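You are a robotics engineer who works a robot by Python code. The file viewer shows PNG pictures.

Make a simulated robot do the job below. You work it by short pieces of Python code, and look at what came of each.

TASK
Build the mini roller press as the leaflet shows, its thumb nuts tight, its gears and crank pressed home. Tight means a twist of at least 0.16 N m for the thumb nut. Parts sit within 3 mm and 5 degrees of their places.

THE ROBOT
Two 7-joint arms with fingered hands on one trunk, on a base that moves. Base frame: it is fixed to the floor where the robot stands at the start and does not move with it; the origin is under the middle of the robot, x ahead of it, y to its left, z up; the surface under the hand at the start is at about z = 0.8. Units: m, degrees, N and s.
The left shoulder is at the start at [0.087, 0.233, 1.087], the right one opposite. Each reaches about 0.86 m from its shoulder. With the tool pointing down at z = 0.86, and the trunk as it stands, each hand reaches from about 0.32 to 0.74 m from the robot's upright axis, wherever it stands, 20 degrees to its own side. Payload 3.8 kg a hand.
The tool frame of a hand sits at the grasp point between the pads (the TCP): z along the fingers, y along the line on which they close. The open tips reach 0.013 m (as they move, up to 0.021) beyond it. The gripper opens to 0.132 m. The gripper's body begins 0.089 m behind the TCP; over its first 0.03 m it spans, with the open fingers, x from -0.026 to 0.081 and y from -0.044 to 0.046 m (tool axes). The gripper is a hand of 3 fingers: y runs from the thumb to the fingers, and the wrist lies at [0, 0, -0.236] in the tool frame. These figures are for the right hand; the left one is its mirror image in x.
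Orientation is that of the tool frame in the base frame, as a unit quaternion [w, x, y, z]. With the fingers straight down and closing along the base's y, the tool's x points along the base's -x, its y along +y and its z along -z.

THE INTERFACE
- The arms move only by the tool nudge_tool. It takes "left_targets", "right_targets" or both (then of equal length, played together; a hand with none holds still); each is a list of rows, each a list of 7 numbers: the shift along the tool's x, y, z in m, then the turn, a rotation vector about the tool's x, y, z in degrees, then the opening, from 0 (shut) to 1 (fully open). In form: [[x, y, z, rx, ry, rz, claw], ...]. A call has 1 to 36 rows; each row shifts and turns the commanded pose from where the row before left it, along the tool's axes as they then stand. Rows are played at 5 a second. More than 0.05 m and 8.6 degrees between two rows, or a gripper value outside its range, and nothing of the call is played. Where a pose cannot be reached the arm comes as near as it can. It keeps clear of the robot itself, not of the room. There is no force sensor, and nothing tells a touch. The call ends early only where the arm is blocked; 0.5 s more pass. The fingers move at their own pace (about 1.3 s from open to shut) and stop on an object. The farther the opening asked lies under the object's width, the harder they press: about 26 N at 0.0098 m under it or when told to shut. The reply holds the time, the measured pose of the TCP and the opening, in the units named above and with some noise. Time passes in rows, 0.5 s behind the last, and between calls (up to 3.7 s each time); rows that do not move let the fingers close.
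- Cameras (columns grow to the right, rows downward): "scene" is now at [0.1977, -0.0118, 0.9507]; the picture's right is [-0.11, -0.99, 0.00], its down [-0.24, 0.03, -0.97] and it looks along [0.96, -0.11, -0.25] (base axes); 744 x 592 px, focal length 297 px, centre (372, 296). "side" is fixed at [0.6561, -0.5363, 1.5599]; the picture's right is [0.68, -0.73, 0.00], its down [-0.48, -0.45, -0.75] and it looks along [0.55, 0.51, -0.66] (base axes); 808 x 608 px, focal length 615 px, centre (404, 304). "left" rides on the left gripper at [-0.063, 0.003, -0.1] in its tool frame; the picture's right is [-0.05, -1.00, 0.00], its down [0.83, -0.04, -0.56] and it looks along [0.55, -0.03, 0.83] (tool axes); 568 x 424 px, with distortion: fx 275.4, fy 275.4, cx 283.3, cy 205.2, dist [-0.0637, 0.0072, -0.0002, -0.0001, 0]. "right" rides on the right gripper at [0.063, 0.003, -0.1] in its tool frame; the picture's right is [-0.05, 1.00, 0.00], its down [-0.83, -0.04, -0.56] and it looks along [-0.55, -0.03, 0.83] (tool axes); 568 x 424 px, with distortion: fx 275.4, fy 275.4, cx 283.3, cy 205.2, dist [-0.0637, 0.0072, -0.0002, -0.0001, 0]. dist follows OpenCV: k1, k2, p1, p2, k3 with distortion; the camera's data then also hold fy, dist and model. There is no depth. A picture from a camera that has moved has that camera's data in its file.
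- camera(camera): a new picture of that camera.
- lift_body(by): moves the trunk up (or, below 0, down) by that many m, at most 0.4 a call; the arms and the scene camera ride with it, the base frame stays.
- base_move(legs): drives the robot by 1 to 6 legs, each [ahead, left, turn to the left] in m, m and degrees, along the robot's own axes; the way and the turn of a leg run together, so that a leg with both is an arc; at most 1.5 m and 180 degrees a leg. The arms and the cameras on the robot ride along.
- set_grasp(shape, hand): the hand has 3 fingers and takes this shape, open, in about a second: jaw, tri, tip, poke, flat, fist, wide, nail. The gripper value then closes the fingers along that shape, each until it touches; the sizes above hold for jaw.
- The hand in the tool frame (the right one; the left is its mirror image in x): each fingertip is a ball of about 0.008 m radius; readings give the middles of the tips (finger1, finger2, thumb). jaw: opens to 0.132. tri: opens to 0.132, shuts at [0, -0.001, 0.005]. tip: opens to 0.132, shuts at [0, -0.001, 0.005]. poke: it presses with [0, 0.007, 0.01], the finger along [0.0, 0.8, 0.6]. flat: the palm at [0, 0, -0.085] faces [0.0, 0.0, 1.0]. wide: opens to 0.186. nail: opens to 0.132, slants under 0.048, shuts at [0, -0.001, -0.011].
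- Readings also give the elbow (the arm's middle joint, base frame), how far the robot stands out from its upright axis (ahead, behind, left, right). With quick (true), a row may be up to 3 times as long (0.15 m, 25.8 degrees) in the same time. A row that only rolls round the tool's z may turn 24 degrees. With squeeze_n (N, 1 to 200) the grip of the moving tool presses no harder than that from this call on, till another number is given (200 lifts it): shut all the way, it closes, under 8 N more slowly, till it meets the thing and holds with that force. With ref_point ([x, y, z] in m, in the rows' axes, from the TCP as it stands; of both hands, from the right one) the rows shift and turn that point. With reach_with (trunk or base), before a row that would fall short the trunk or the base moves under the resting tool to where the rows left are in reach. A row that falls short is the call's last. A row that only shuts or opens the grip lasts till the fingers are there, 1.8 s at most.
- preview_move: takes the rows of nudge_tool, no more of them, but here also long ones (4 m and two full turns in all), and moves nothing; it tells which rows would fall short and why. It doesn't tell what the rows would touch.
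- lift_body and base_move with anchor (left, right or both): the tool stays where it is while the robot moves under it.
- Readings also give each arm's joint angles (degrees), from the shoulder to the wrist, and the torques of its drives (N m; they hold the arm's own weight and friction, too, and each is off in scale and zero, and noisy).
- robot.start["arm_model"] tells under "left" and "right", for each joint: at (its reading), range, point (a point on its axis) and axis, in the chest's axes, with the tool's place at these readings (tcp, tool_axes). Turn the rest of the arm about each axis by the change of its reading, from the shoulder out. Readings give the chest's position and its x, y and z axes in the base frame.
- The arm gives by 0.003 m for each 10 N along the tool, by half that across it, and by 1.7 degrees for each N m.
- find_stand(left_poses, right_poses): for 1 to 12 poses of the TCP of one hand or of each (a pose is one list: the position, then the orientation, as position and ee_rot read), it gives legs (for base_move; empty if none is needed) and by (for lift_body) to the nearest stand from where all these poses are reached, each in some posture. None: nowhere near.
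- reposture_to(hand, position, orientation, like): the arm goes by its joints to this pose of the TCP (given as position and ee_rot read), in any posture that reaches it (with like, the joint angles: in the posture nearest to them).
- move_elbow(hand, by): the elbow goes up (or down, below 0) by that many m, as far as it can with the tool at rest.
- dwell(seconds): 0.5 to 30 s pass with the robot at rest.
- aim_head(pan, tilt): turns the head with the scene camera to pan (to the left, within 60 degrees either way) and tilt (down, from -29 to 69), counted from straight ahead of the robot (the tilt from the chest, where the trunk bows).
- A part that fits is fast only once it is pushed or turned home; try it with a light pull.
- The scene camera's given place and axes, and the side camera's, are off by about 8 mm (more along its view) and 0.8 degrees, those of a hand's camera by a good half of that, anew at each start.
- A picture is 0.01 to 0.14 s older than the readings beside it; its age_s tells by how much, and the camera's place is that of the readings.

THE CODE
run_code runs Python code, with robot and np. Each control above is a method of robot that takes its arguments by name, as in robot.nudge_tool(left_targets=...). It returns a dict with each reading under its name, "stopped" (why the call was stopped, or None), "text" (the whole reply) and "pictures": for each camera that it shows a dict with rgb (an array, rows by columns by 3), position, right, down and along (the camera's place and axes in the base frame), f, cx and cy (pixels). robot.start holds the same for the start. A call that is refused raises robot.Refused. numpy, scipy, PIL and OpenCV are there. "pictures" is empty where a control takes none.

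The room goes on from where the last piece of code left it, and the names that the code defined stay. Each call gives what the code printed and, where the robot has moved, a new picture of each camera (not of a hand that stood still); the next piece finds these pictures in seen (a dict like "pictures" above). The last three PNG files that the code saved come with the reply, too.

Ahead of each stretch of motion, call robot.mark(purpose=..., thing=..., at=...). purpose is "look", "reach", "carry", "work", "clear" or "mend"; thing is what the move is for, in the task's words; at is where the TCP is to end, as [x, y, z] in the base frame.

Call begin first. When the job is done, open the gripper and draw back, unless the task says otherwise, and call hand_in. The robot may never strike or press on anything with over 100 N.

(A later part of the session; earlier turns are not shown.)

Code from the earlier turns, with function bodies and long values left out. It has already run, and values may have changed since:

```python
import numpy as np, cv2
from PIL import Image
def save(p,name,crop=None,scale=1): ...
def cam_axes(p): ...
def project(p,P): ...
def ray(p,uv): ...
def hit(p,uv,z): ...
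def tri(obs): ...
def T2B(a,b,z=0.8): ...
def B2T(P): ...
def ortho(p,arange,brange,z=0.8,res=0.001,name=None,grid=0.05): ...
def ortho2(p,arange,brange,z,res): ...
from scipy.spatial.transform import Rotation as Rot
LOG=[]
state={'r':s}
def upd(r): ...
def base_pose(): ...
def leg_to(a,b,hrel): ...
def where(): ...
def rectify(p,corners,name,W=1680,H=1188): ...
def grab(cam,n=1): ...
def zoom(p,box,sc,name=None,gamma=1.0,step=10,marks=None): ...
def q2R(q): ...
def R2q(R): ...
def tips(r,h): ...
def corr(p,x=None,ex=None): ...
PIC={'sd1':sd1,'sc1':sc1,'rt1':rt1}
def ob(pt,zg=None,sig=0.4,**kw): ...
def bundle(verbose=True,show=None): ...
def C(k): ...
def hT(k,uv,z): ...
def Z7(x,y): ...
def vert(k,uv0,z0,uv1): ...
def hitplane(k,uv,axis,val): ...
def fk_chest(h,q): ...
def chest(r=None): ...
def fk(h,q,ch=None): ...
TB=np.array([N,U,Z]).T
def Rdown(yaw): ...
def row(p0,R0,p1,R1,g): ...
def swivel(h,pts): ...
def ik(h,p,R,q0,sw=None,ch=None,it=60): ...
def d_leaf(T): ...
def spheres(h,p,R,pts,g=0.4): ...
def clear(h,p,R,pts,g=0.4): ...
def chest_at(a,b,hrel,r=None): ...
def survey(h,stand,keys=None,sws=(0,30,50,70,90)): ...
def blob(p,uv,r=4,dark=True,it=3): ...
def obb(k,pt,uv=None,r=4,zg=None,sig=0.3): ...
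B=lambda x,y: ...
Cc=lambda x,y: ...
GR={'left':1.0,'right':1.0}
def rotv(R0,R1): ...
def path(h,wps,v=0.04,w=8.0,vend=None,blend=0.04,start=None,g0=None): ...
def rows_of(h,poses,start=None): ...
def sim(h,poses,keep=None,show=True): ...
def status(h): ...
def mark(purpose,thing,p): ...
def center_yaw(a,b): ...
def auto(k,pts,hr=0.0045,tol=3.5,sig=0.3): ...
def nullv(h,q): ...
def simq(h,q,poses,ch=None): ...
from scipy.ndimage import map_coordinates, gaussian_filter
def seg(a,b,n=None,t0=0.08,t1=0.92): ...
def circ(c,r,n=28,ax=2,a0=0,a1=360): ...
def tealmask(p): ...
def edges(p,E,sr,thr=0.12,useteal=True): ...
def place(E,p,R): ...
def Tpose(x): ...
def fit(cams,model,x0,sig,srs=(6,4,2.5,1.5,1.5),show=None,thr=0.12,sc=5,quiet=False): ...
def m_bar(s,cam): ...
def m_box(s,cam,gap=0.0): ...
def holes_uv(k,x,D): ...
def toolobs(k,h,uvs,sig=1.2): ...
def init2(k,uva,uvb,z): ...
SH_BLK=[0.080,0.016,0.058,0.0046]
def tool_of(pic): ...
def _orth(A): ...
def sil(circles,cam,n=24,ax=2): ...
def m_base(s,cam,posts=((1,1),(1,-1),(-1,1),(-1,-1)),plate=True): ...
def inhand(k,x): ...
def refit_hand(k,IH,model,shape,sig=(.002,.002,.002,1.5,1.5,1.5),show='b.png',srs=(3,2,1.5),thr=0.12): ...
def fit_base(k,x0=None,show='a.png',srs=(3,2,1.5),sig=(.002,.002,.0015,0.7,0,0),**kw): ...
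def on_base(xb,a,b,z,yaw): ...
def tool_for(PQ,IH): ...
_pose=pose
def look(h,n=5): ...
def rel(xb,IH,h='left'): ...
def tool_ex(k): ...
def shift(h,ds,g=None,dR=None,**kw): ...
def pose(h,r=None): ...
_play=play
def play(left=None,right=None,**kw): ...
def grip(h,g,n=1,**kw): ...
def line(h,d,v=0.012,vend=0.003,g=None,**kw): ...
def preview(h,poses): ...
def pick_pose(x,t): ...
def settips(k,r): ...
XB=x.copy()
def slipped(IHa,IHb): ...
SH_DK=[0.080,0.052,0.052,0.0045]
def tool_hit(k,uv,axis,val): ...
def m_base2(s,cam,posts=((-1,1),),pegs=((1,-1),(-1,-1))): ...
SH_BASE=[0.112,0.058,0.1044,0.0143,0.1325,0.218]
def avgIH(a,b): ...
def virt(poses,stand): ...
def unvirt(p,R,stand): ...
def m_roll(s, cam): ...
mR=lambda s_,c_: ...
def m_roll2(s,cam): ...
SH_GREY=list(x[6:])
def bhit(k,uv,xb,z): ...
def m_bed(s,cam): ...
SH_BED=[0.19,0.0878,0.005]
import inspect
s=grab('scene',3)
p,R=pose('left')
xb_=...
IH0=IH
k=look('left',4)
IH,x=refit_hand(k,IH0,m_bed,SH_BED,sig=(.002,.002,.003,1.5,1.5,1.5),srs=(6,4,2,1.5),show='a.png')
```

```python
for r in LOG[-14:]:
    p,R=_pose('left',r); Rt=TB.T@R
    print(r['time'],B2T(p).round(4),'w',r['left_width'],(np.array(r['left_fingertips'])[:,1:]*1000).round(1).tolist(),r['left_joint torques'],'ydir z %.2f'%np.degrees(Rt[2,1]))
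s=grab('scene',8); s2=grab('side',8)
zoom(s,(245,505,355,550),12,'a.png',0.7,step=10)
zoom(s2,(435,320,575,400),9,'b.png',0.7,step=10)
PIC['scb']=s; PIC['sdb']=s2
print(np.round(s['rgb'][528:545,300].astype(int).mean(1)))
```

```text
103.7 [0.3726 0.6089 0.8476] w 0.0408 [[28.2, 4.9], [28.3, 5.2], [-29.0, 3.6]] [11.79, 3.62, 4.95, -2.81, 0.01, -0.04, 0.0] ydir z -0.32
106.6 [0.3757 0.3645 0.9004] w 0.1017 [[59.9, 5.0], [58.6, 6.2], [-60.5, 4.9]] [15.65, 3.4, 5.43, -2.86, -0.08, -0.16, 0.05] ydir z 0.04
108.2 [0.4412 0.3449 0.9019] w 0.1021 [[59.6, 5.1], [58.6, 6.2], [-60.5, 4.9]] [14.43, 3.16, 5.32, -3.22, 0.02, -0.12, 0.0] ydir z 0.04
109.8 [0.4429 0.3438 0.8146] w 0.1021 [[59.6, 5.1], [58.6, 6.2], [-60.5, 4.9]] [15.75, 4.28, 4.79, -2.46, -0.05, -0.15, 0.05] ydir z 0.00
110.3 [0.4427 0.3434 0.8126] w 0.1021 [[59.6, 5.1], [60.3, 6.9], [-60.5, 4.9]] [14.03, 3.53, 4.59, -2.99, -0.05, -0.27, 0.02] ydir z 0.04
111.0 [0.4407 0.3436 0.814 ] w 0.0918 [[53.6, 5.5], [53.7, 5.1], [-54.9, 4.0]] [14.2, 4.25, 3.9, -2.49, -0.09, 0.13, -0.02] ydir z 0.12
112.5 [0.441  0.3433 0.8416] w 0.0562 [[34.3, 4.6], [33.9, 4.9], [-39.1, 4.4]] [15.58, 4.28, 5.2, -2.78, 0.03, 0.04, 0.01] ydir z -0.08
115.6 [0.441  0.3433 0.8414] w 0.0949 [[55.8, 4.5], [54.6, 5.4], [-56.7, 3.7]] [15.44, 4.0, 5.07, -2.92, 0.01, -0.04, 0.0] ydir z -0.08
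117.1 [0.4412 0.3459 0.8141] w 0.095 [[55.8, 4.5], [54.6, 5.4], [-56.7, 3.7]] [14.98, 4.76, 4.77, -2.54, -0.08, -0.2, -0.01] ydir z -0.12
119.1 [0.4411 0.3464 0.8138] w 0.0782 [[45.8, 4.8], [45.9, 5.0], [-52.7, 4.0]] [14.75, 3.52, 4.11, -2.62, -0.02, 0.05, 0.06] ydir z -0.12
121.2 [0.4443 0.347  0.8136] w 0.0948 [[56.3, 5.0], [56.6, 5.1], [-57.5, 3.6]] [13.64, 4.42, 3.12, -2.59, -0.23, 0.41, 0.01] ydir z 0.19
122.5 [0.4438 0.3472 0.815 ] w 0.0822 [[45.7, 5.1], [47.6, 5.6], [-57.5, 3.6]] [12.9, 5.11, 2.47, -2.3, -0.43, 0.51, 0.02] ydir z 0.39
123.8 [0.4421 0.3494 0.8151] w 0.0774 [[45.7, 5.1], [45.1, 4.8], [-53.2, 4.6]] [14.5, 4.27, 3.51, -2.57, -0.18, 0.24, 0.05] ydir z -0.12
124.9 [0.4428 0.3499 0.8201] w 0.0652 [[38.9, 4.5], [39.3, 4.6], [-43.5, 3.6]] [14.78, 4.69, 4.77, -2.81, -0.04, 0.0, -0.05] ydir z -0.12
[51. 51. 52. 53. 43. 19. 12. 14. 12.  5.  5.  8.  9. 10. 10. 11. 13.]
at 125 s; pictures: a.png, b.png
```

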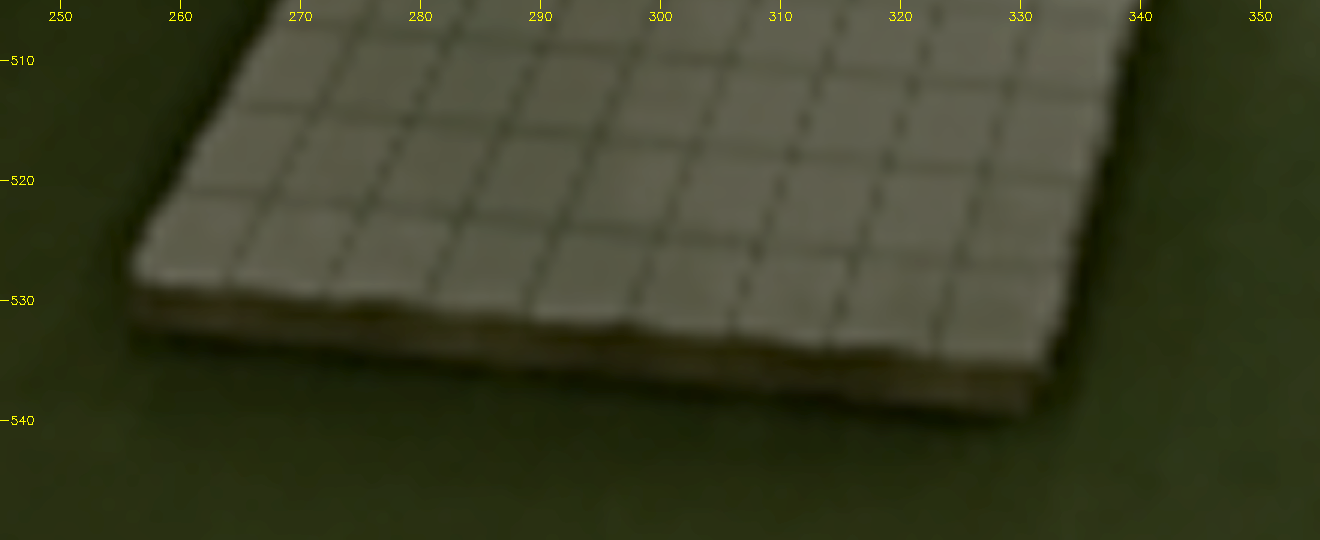

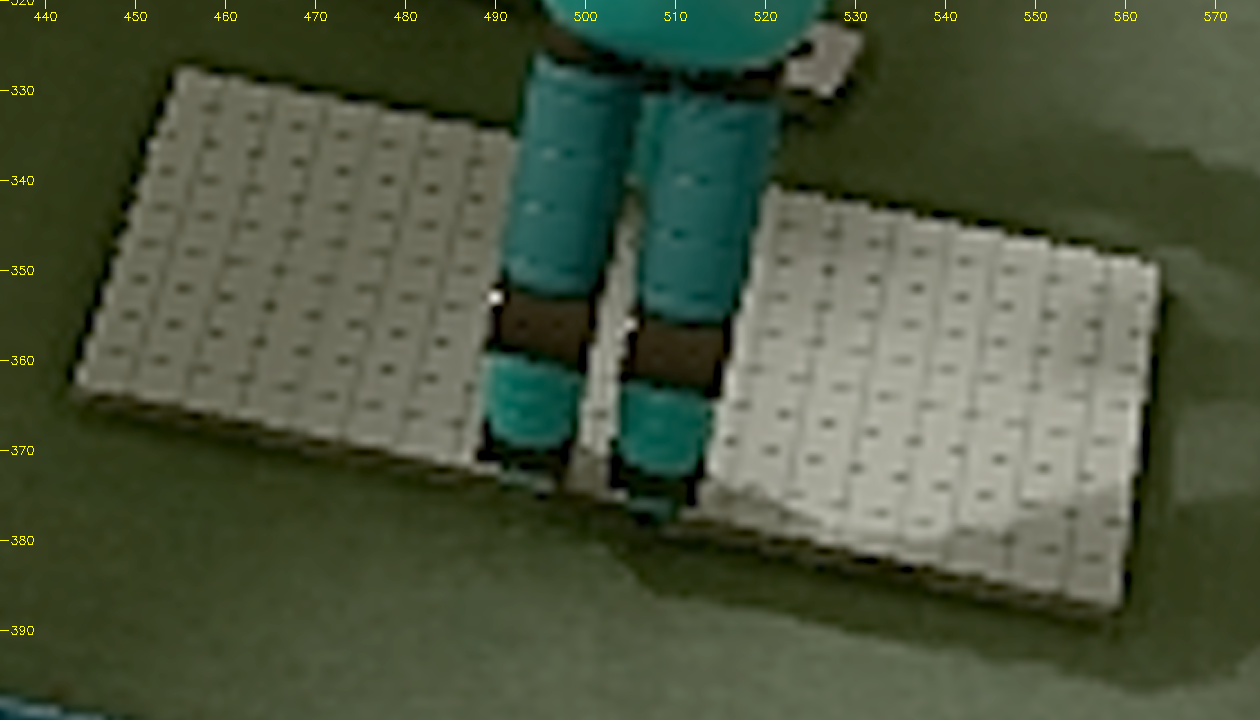

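```python
c=corr(PIC['scb'])
for z in(0.806,0.800): print(z,project(c,np.array([T2B(0.349,0.3546,z),T2B(0.349,0.3546+0.0439,z),T2B(0.349,0.3546-0.0439,z)])).round(2).tolist())
im=PIC['scb']['rgb'].astype(float)
# average profile across the front edge, following its slope
us=np.arange(265,325); v0=528.9+(us-256)*(535.3-528.9)/(332-256)
for d in np.arange(-3,9,0.5):
    print(d,np.array([map_coordinates(im[...,ch],[v0+d,us],order=1).mean() for ch in range(3)]).round(1))
c2=corr(PIC['sdb'])
for z in(0.806,0.800): print(z,project(c2,np.array([T2B(0.5,0.3546-0.0439,z)])).round(2).tolist())
k=look('left',6); c3=corr(PIC[k]); p,R=tool_of(PIC[k]); tp=np.array(state['r']['left_fingertips'])
M=[]
for t,rr in zip(tp,(0.008,0.008,0.009)):
    P=p+R@t; d=P-c3['position']; d/=np.linalg.norm(d); e1=np.cross(d,[0,0,1.]); e1/=np.linalg.norm(e1); e2=np.cross(d,e1)
    M+=[P+rr*(np.cos(a)*e1+np.sin(a)*e2) for a in np.linspace(0,2*np.pi,24,endpoint=False)]
uv=project(c3,np.array(M))
A=zoom(PIC[k],(130,120,240,250),6,None,0.6,marks=uv); B=zoom(PIC[k],(330,140,440,270),6,None,0.6,marks=uv)
Image.fromarray(np.hstack([A,B])).save('a.png')
zoom(PIC['scb'],(255,400,385,500),10,'b.png',0.7,step=10)
```

```text
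0.806 [[294.16, 531.54], [256.66, 528.41], [332.53, 534.75]]
0.8 [[294.25, 536.5], [256.8, 533.31], [332.56, 539.75]]
-3.0 [56.6 56.7 41. ]
-2.5 [57.3 57.3 41.6]
-2.0 [58.  58.  42.3]
-1.5 [57.7 57.6 42. ]
-1.0 [53.1 52.7 37.4]
-0.5 [42.8 42.4 27.2]
0.0 [31.6 30.9 16. ]
0.5 [23.5 22.7  7.9]
1.0 [19.5 18.5  4.1]
1.5 [18.7 17.6  3.5]
2.0 [18.9 18.   4.3]
2.5 [18.7 18.   4.9]
3.0 [17.4 17.   4.7]
3.5 [14.4 14.6  3.3]
4.0 [10.4 11.1  1.3]
4.5 [7.4 9.  0.2]
5.0 [6.6 8.9 0.1]
5.5 [ 7.3 10.1  0.6]
6.0 [ 8.6 11.9  1.3]
6.5 [ 9.9 13.5  1.9]
7.0 [10.8 14.6  2.2]
7.5 [11.3 15.4  2.3]
8.0 [11.6 15.9  2.3]
8.5 [12.  16.4  2.3]
0.806 [[535.12, 381.44]]
0.8 [[534.57, 383.9]]
at 125 s; pictures: a.png, b.png
```

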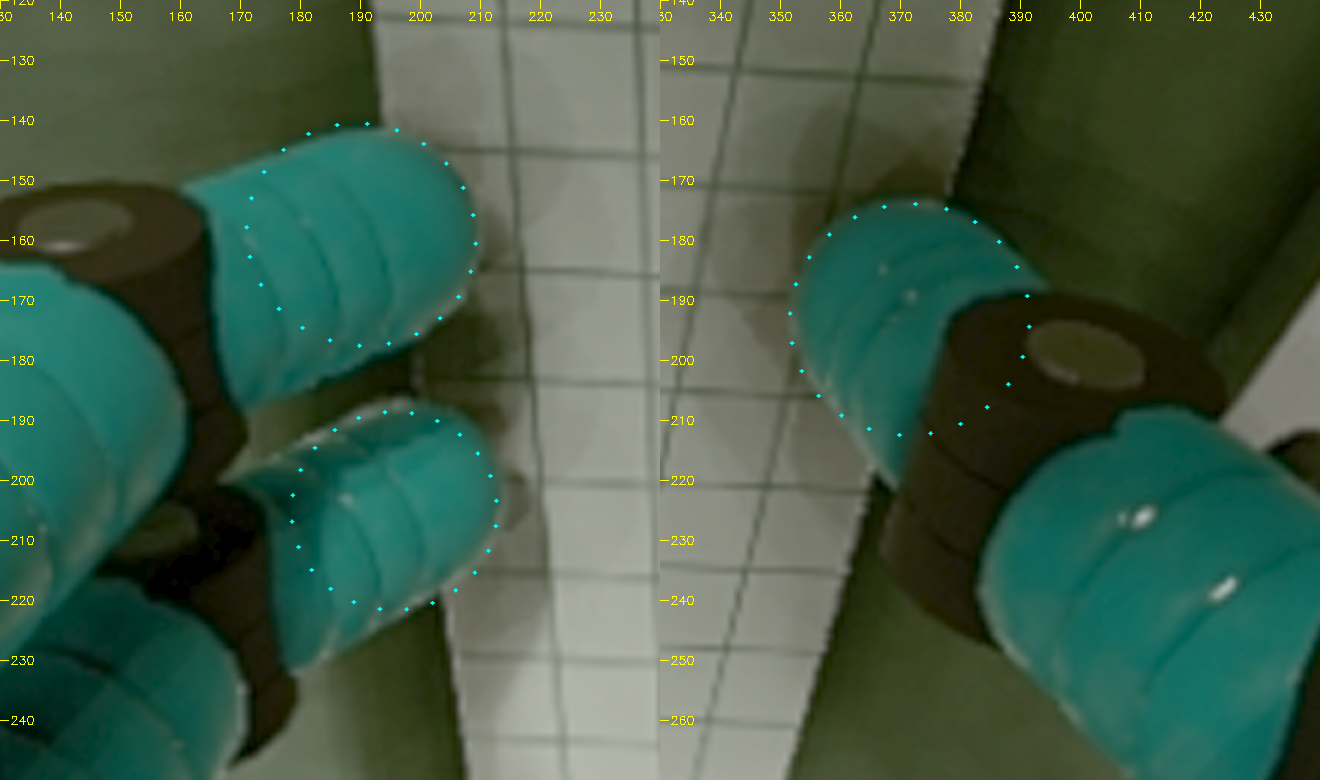

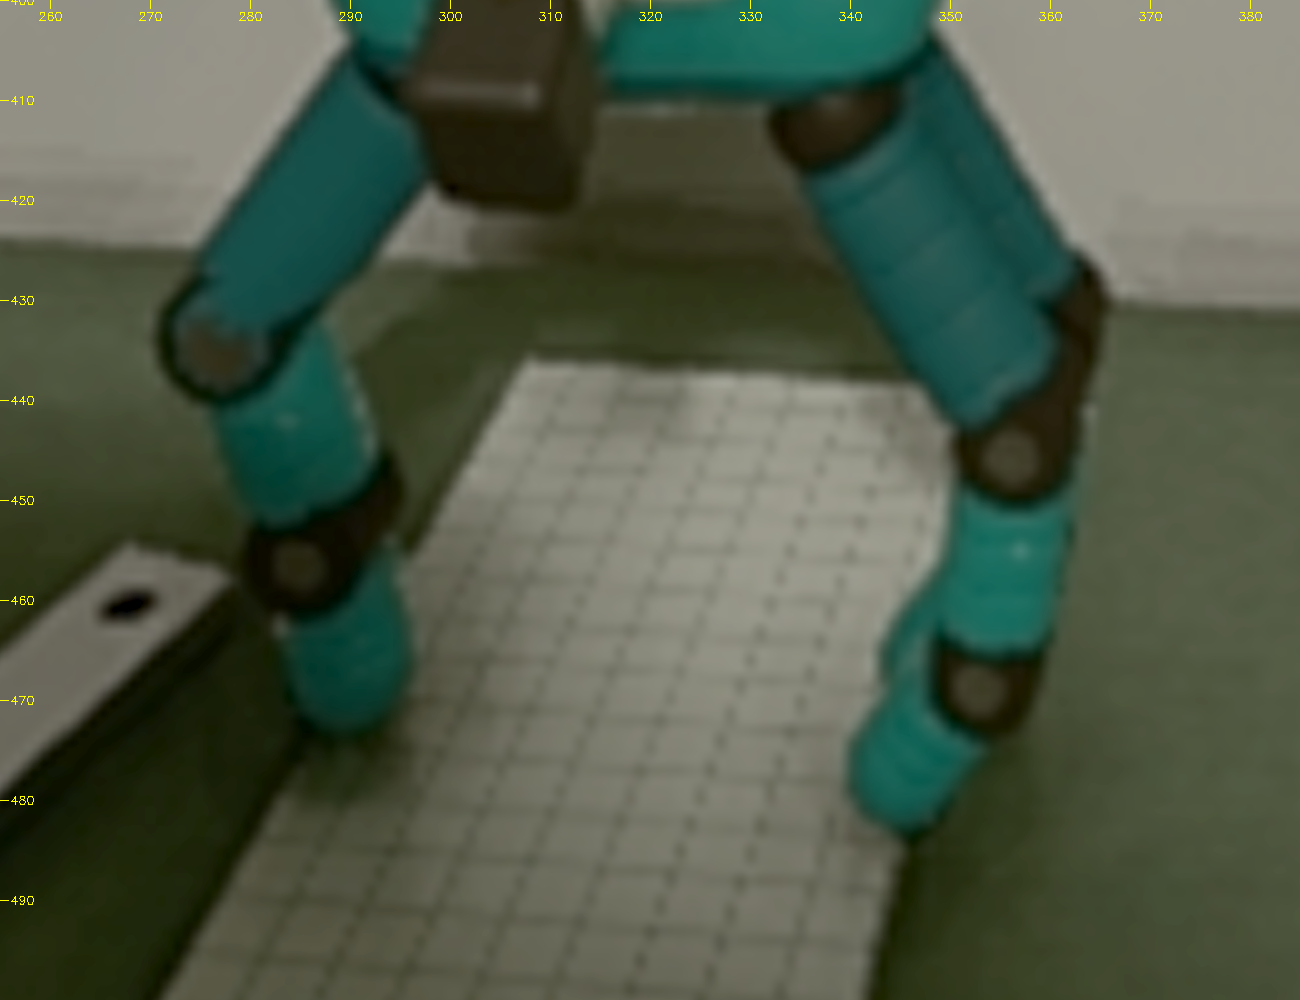

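```python
ks=[k for k in PIC if k.startswith('lt')][-11:]
for k in ks:
    p,R=tool_of(PIC[k]); print(k,'TCP',B2T(p).round(4),end=' ')
    try:
        best=None
        for b0 in(0.345,0.349,0.3535):
            x=fit([corr(PIC[k])],m_bed,[0.444,b0,0.8055,179.1,0,0]+SH_BED,[.003,.003,.002,1.5,1.5,1.5,0,0,0],srs=(8,5,3,2,1.5),quiet=True)
            c=corr(PIC[k]); P,Q=Tpose(x); E=place(m_bed(x[6:],None),P,Q); m=edges(c,E,1.5); sc_=(np.abs(((project(c,E[:,:3])-m[0])*m[1]).sum(1))[m[2]]<0.4).sum()
            if best is None or sc_>best[0]: best=(sc_,x)
        print(best[0],best[1][:6].round(4),end=' '); inhand(k,best[1])
    except Exception as e: print('fail',e)
```

```text
lt39 TCP [0.4443 0.3441 0.8152] 91 [4.442000e-01 3.441000e-01 8.057000e-01 1.796279e+02 1.361000e-01
 1.160000e-01] in hand t [-0.1 -0.1  9.5] rot [-0.05 -0.16  0.16]
lt40 TCP [0.4437 0.3437 0.8429] 71 [4.435000e-01 3.459000e-01 8.057000e-01 1.794049e+02 4.870000e-02
 1.844000e-01] in hand t [-0.1 -2.1 37.2] rot [-0.3   0.33  0.31]
lt41 TCP [0.4436 0.3437 0.8427] 63 [4.434000e-01 3.459000e-01 8.058000e-01 1.794222e+02 5.760000e-02
 1.587000e-01] in hand t [-0.  -2.2 36.9] rot [-0.28  0.34  0.28]
lt42 TCP [0.4444 0.3467 0.8137] 91 [4.44000e-01 3.46900e-01 8.04400e-01 1.79386e+02 8.00000e-04 1.65900e-01] in hand t [-0.5 -0.2  9.3] rot [-0.27 -0.17 -0.22]
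lt43 TCP [0.4444 0.3472 0.8134] 79 [4.438000e-01 3.514000e-01 8.044000e-01 1.792701e+02 4.580000e-02
 1.794000e-01] in hand t [-0.6 -4.1  9. ] rot [-0.24 -0.13 -0.06]
lt44 TCP [0.445  0.348  0.8135] 91 [4.441000e-01 3.505000e-01 8.055000e-01 1.793691e+02 7.680000e-02
 5.310000e-02] in hand t [-1.  -2.5  8. ] rot [ 0.16 -0.2  -0.1 ]
lt45 TCP [0.4449 0.3465 0.8143] 85 [4.439000e-01 3.517000e-01 8.055000e-01 1.791284e+02 1.883000e-01
 1.406000e-01] in hand t [-1.1 -5.2  8.7] rot [ 0.2  -0.25 -0.  ]
lt46 TCP [0.4449 0.3465 0.8143] 85 [4.439000e-01 3.517000e-01 8.055000e-01 1.791292e+02 1.900000e-01
 1.339000e-01] in hand t [-1.1 -5.2  8.7] rot [ 0.21 -0.25 -0.  ]
lt47 TCP [0.4452 0.3496 0.8163] 79 [4.444000e-01 3.538000e-01 8.065000e-01 1.791954e+02 9.610000e-02
 2.182000e-01] in hand t [-0.9 -4.2  9.8] rot [-0.29 -0.22 -0.03]
lt48 TCP [0.4445 0.3499 0.8195] 74 [4.436000e-01 3.546000e-01 8.055000e-01 1.793249e+02 3.180000e-02
 3.370000e-02] in hand t [-1.  -4.7 14. ] rot [-0.19 -0.21 -0.1 ]
lt49 TCP [0.4445 0.3499 0.8195] 74 [4.436000e-01 3.546000e-01 8.055000e-01 1.793249e+02 3.300000e-02
 3.270000e-02] in hand t [-1.  -4.7 14. ] rot [-0.19 -0.21 -0.1 ]
at 125 s; pictures: none, as the robot has not moved
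```

```python
p,R=pose('left')
mark('mend','bed',p+TB@np.array([0,0.004,-0.0055]))
g=0.089/0.132
L=[(p+TB@np.array(d),R,g) for d in [(0,0.002,0),(-0.0005,0.004,0),(-0.0008,0.004,-0.002),(-0.0008,0.004,-0.004),(-0.0008,0.004,-0.0053)]]
r=play(left=L,squeeze_n=4.5)
def bedfit(IH0,show='a.png'):
    k=look('left',5)
    IH,x=refit_hand(k,IH0,m_bed,SH_BED,sig=(.002,.002,.002,1.5,1.5,1.5),srs=(6,4,2,1.5),show=show)
    tp=np.array(state['r']['left_fingertips'])
    for t,rr in zip(tp,(8,8,9)):
        q=IH[1].T@(t-IH[0])*1000; h=abs(q[1])-43.9; print('  tip h %.1f v %.1f gap %.1f angle %.0f  above table %.1f'%(h,q[2],np.hypot(h,q[2])-rr,np.degrees(np.arctan2(q[2],h)),q[2]+4.7-rr))
    return IH
IH=bedfit((np.array([-0.0003,-0.0007,0.0087]),IH[1]))
```

```text
["left joints allow a turn about the tool's z of: [310.0, -40.0]"]
left t=126.3 TCP [0.4419 0.3538 0.8148] yaw 179.3 tilt 0.2 w 0.0872 q [98.7, 50.1, -117.1, 74.9, -67.3, 53.0, 141.6] sw 40 {'leaf': (0.088, 'upper'), 'back': (0.107, 'hand'), 'far': (0.254, 'upper')}
   tips [[-0.0119, 0.053, 0.0052], [0.0123, 0.0521, 0.0051], [-0.0008, -0.0544, 0.0045]] tq [14.36, 3.62, 4.83, -3.05, -0.01, -0.02, 0.0]
   err mm [-1.8 -0.   0.6] deg [-0.04 -0.05 -0.07]
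fit [0.444, 0.3526, 0.8066, 179.2317, 0.1918, 0.2147, 0.19, 0.0878, 0.005] 
  sd [0.0002, 0.0001, 0.0001, 0.0299, 0.0776, 0.1835, 0.0, 0.0, 0.0] n 90 / 120 med|e| 0.08
in hand t [-0.1  0.   9.1] rot [-0.24 -0.15 -0.08]
  tip h 9.1 v 3.6 gap 1.8 angle 22  above table 0.3
  tip h 8.2 v 3.8 gap 1.1 angle 25  above table 0.5
  tip h 10.5 v 4.8 gap 2.5 angle 25  above table 0.5
at 126 s; pictures: scene, left, side, a.png
```

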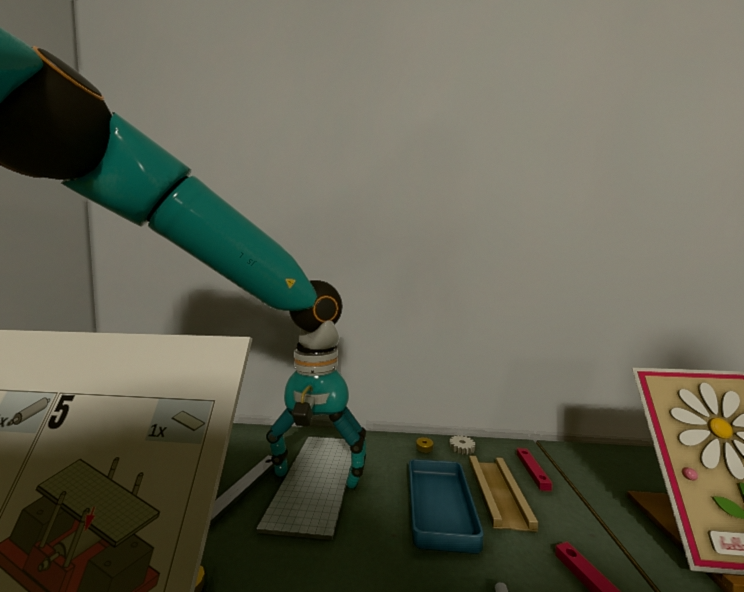

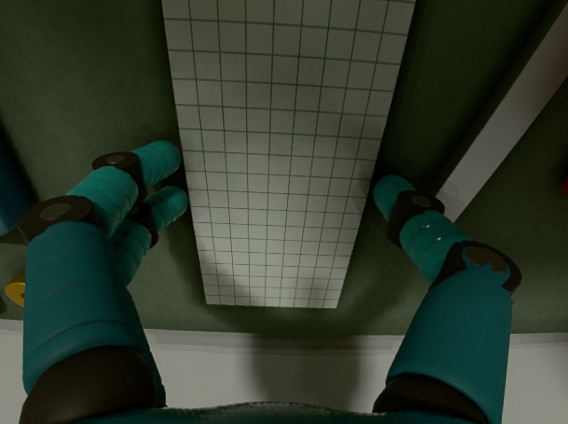

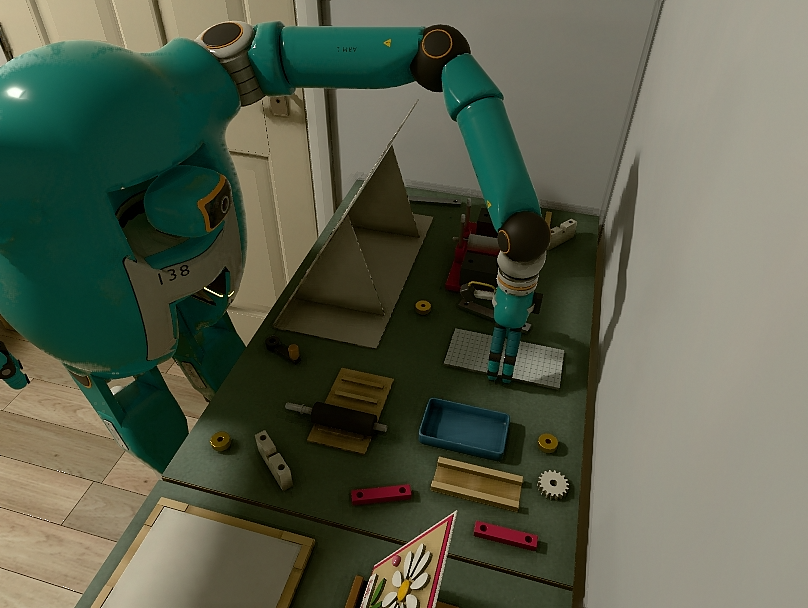

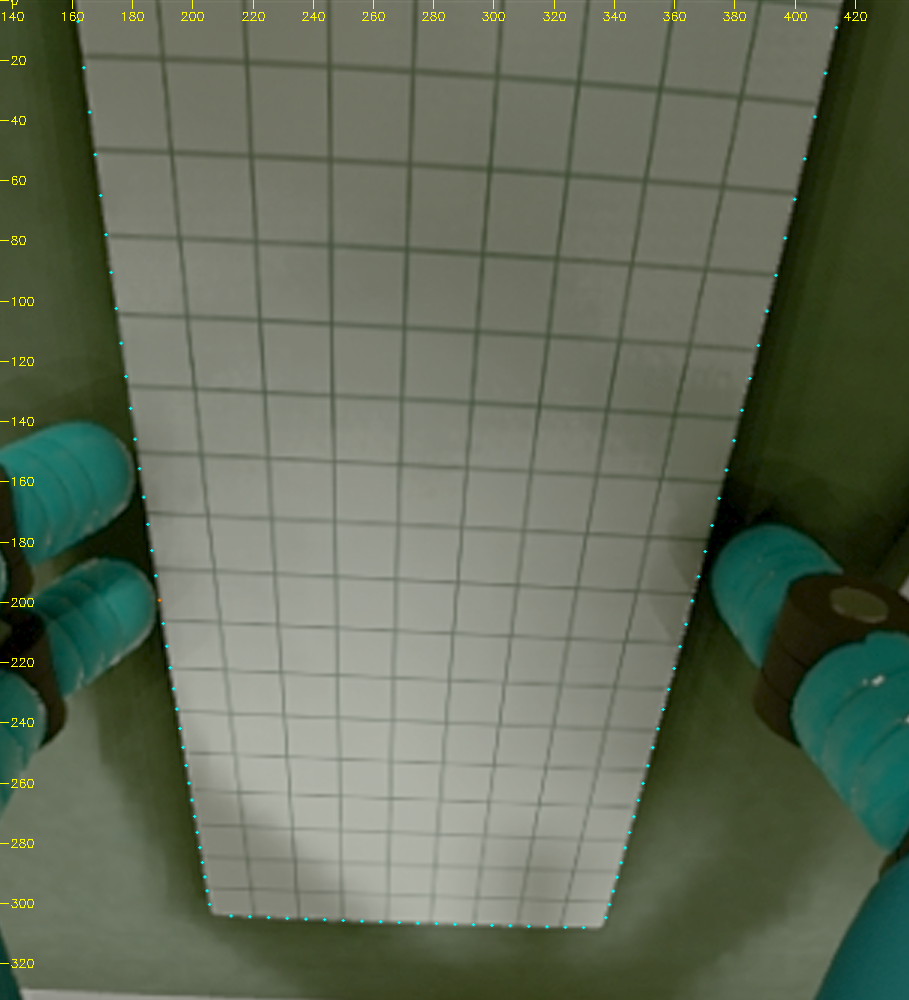

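```python
p,R=pose('left')
R1=R@Rot.from_euler('x',-0.3,degrees=True).as_matrix(); p1=p+R@[0,0,0.0007]
r=play(left=[(p1,R1,GR['left']),(p1,R1,GR['left']),(p1,R1,0),(p1,R1,0),(p1,R1,0)],squeeze_n=4.5)
IH=bedfit(IH)
```

```text
["left joints allow a turn about the tool's z of: [310.0, -40.0]"]
left t=127.9 TCP [0.442  0.3539 0.8144] yaw 179.3 tilt 0.5 w 0.0829 q [98.4, 50.5, -116.8, 75.0, -67.2, 52.6, 141.3] sw 40 {'leaf': (0.088, 'upper'), 'back': (0.107, 'hand'), 'far': (0.254, 'upper')}
   tips [[-0.0123, 0.0488, 0.0049], [0.0116, 0.0487, 0.0044], [0.0002, -0.051, 0.0037]] tq [13.97, 3.09, 3.99, -2.44, 0.06, -0.1, 0.06]
   err mm [-2.   1.3 -0.6] deg [-0.17 -0.2  -0.15]
fit [0.4439, 0.3546, 0.8056, 179.3187, 0.0577, 0.0865, 0.19, 0.0878, 0.005] 
  sd [0.0002, 0.0001, 0.0001, 0.0302, 0.078, 0.1765, 0.0, 0.0, 0.0] n 81 / 120 med|e| 0.08
in hand t [-0.2 -1.3  8.7] rot [ 0.43 -0.21 -0.01]
  tip h 6.1 v 4.2 gap -0.6 angle 34  above table 0.9
  tip h 6.0 v 4.8 gap -0.3 angle 38  above table 1.5
  tip h 5.9 v 4.7 gap -1.5 angle 38  above table 0.4
at 128 s; pictures: scene, left, side, a.png
```

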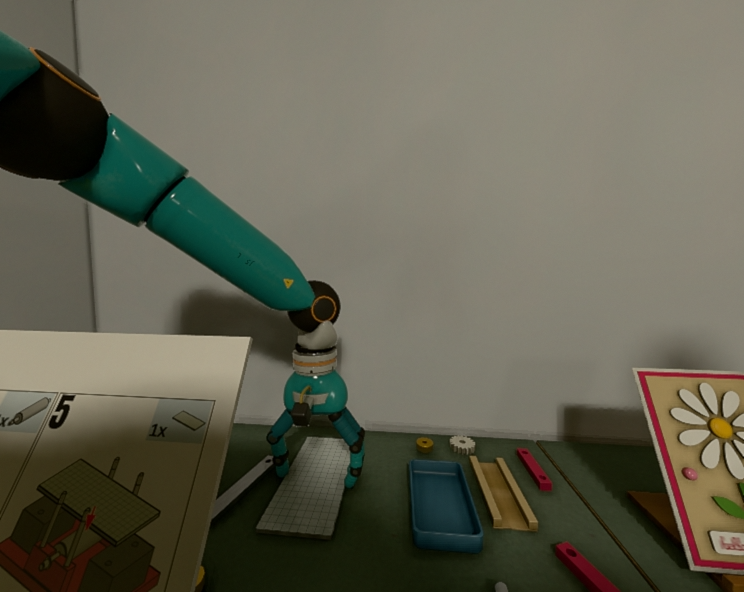

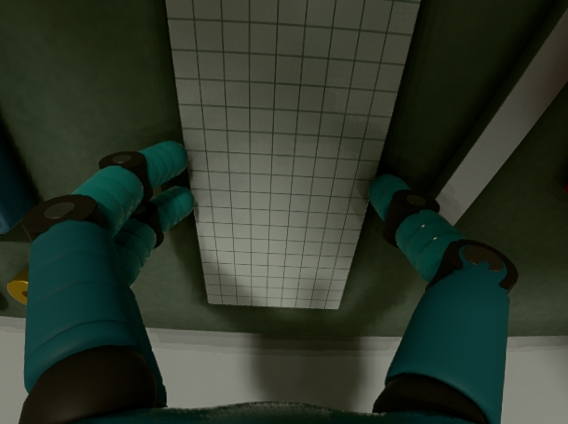

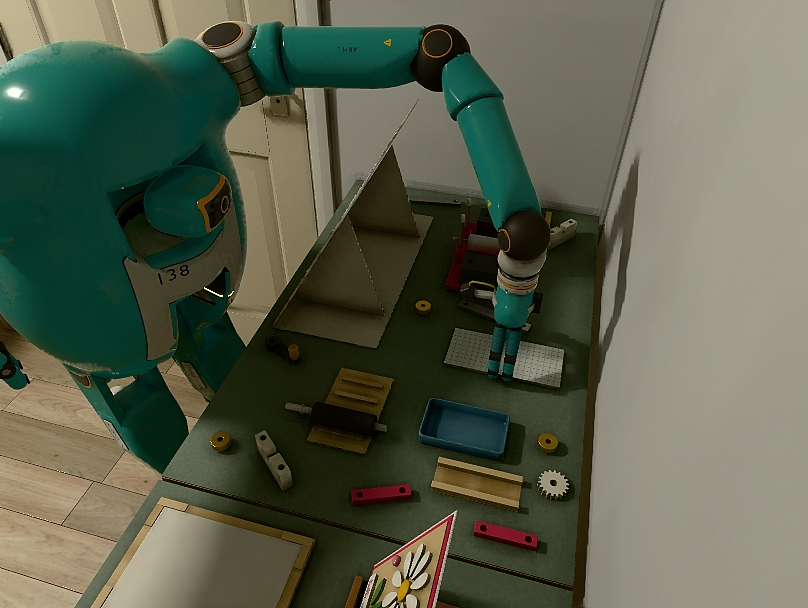

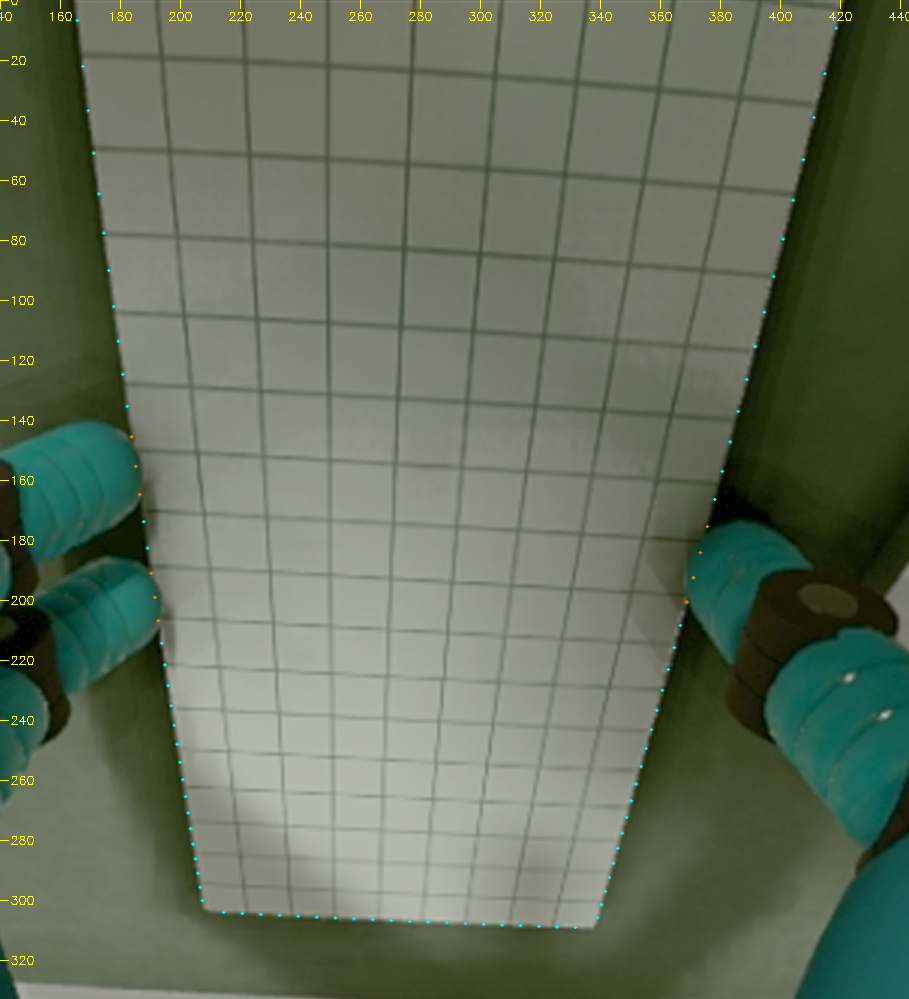

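```python
IH0=IH; p,R=pose('left')
mark('carry','bed',p+[0,0,0.008])
r=shift('left',[(0,0,0.0015),(0,0,0.003),(0,0,0.0035)],g=0)
IH=bedfit(IH0); slipped(IH0,IH)
```

```text
["left joints allow a turn about the tool's z of: [310.0, -40.0]"]
left t=129.0 TCP [0.4426 0.3524 0.8204] yaw 179.2 tilt 0.5 w 0.0701 q [99.2, 50.9, -116.8, 75.6, -67.1, 53.2, 141.5] sw 40 {'leaf': (0.09, 'upper'), 'back': (0.107, 'hand'), 'far': (0.254, 'elbow')}
   tips [[-0.012, 0.0433, 0.0049], [0.0112, 0.043, 0.0043], [-0.0003, -0.0442, 0.0039]] tq [15.21, 4.58, 5.12, -2.92, 0.05, -0.05, -0.03]
   err mm [-1.4 -1.1 -2. ] deg [ 0.06 -0.12  0.11]
fit [0.4593, 0.3548, 0.8057, 179.2956, 0.1456, -0.4489, 0.19, 0.0878, 0.005] 
  sd [0.0004, 0.0001, 0.0001, 0.0314, 0.0859, 0.3744, 0.0, 0.0, 0.0] n 76 / 120 med|e| 0.11
in hand t [14.4 -1.9 15.2] rot [ 0.9  -0.15 -0.05]
  tip h 1.1 v 10.9 gap 3.0 angle 84  above table 7.6
  tip h 0.8 v 11.5 gap 3.6 angle 86  above table 8.2
  tip h -1.4 v 10.6 gap 1.7 angle 98  above table 6.3
slip mm 15.9 deg 0.5
at 129 s; pictures: scene, left, side, a.png
```

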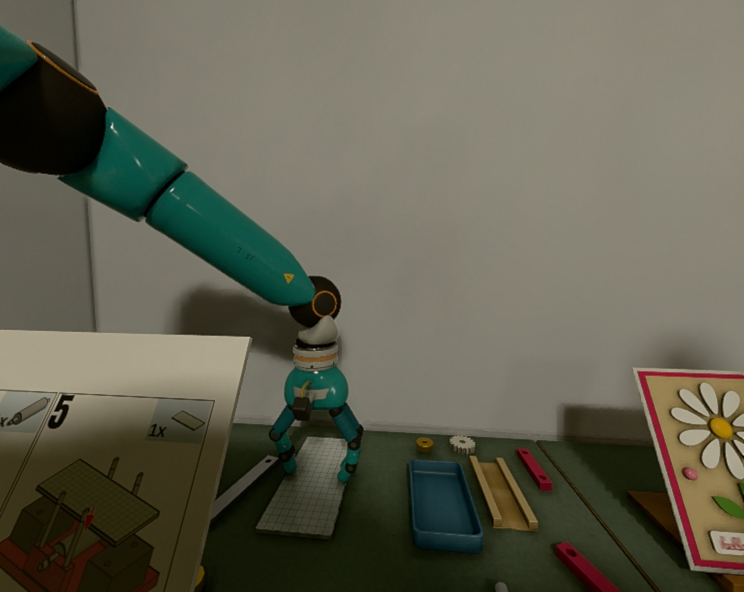

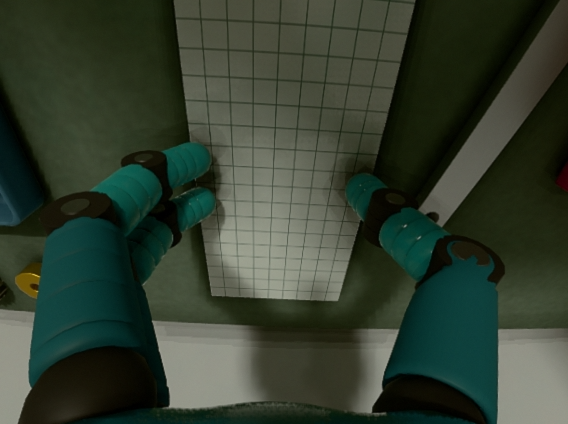

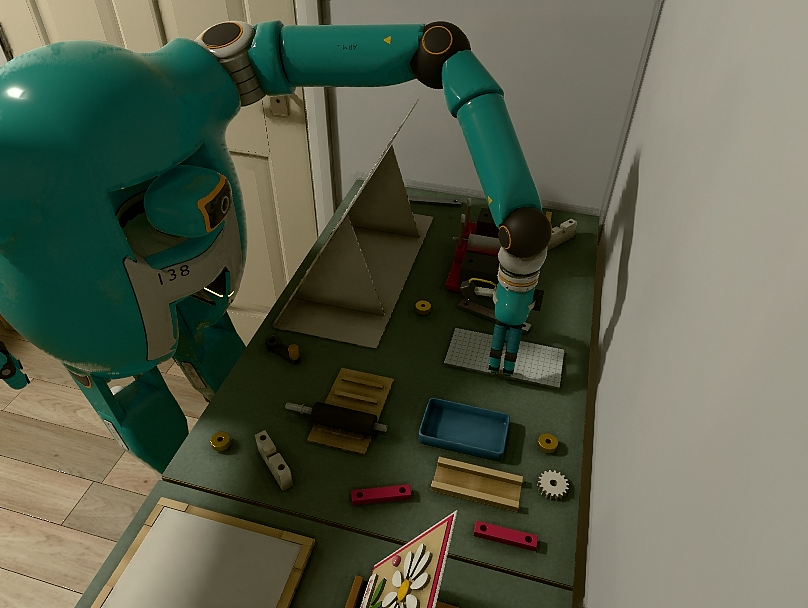

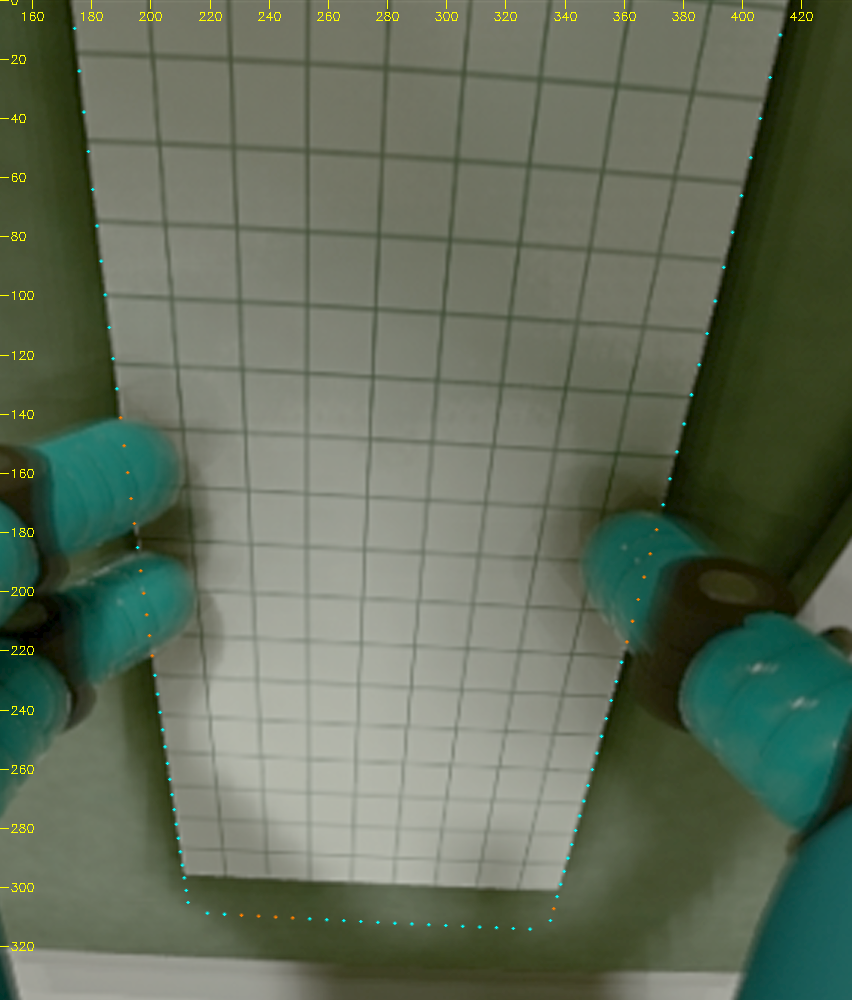

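```python
p,R=pose('left')
mark('mend','bed',p+[0,0,0.01])
r=shift('left',[(0,0.0005,0.004),(0,0.0005,0.006)],g=0.6)
r=upd(robot.set_grasp(shape='nail',hand='left')); GR['left']=1.0; print(r['text'][:900])
r=grip('left',0.096/0.132,1)
s=grab('scene',6); zoom(s,(245,390,395,500),9,'b.png',0.7,step=10)
k=look('left',4); zoom(PIC[k],(60,100,500,300),3,'a.png',0.6,step=20)
```

```text
["left joints allow a turn about the tool's z of: [310.0, -40.0]"]
left t=130.1 TCP [0.4425 0.3559 0.8302] yaw 179.2 tilt 0.6 w 0.0786 q [100.2, 51.9, -116.7, 76.5, -67.0, 53.9, 141.5] sw 39 {'leaf': (0.095, 'upper'), 'back': (0.107, 'hand'), 'far': (0.25, 'elbow')}
   tips [[-0.0121, 0.0469, 0.005], [0.0119, 0.0479, 0.0054], [-0.0004, -0.0483, 0.0044]] tq [14.71, 3.68, 5.24, -2.98, 0.08, 0.03, -0.04]
   err mm [-2.3  1.7 -0.6] deg [-0.04  0.01  0.05]
time: 131.0
left_position: [1.3057, -0.177, 0.8299]
left_ee_rot: [0.004, 0.85, -0.527, -0.001]
left_width: 0.131
left_shape: nail
left_fingertips: [[-0.0122, 0.0724, 0.0055], [0.0113, 0.073, 0.005], [0.0001, -0.0747, 0.0042]]
left_joint angles: [100.1, 51.8, -116.7, 76.5, -66.9, 53.9, 141.4]
left_joint torques: [15.21, 3.84, 5.14, -2.77, 0.04, -0.07, 0.01]
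left_elbow: [1.3875, 0.0631, 1.231]
right_position: [0.6259, 0.0003, 1.1307]
right_ee_rot: [-0.001, 0.754, 0.657, 0.0]
right_width: 0.1318
right_shape: jaw
right_fingertips: [[0.0128, 0.0743, 0.0044], [-0.0121, 0.0745, 0.0046], [0.0003, -0.0755, 0.0041]]
right_joint angles: [102.3, 118.7, -66.5, 130.4, 121.9, -100.5, -33.9]
right_joint torques: [3.37, -1.18, 6.26, -3.64, 0.0, 0.1, 0.02]
right_elbow: [0.4277, 0.211, 1.2973]
trunk travel left (down, up): [-0.474, 0.008]
robot x, y, heading: [0.9576, 0.3119, -80.3]
stands out: [0.595, 0.2
["left joints allow a turn about the tool's z of: [310.0, -40.0]"]
left t=132.5 TCP [0.4426 0.3558 0.8298] yaw 179.2 tilt 0.5 w 0.0953 q [100.1, 51.8, -116.7, 76.5, -66.9, 53.9, 141.4] sw 39 {'leaf': (0.095, 'upper'), 'back': (0.107, 'hand'), 'far': (0.251, 'elbow')}
   tips [[-0.0122, 0.0549, 0.0053], [0.0126, 0.0549, 0.0048], [0.0001, -0.0577, 0.0044]] tq [15.27, 4.22, 5.16, -2.77, 0.03, -0.05, 0.01]
   err mm [ 0.   0.  -0.1] deg [0. 0. 0.]
at 132 s; pictures: scene, left, side, b.png, a.png
```

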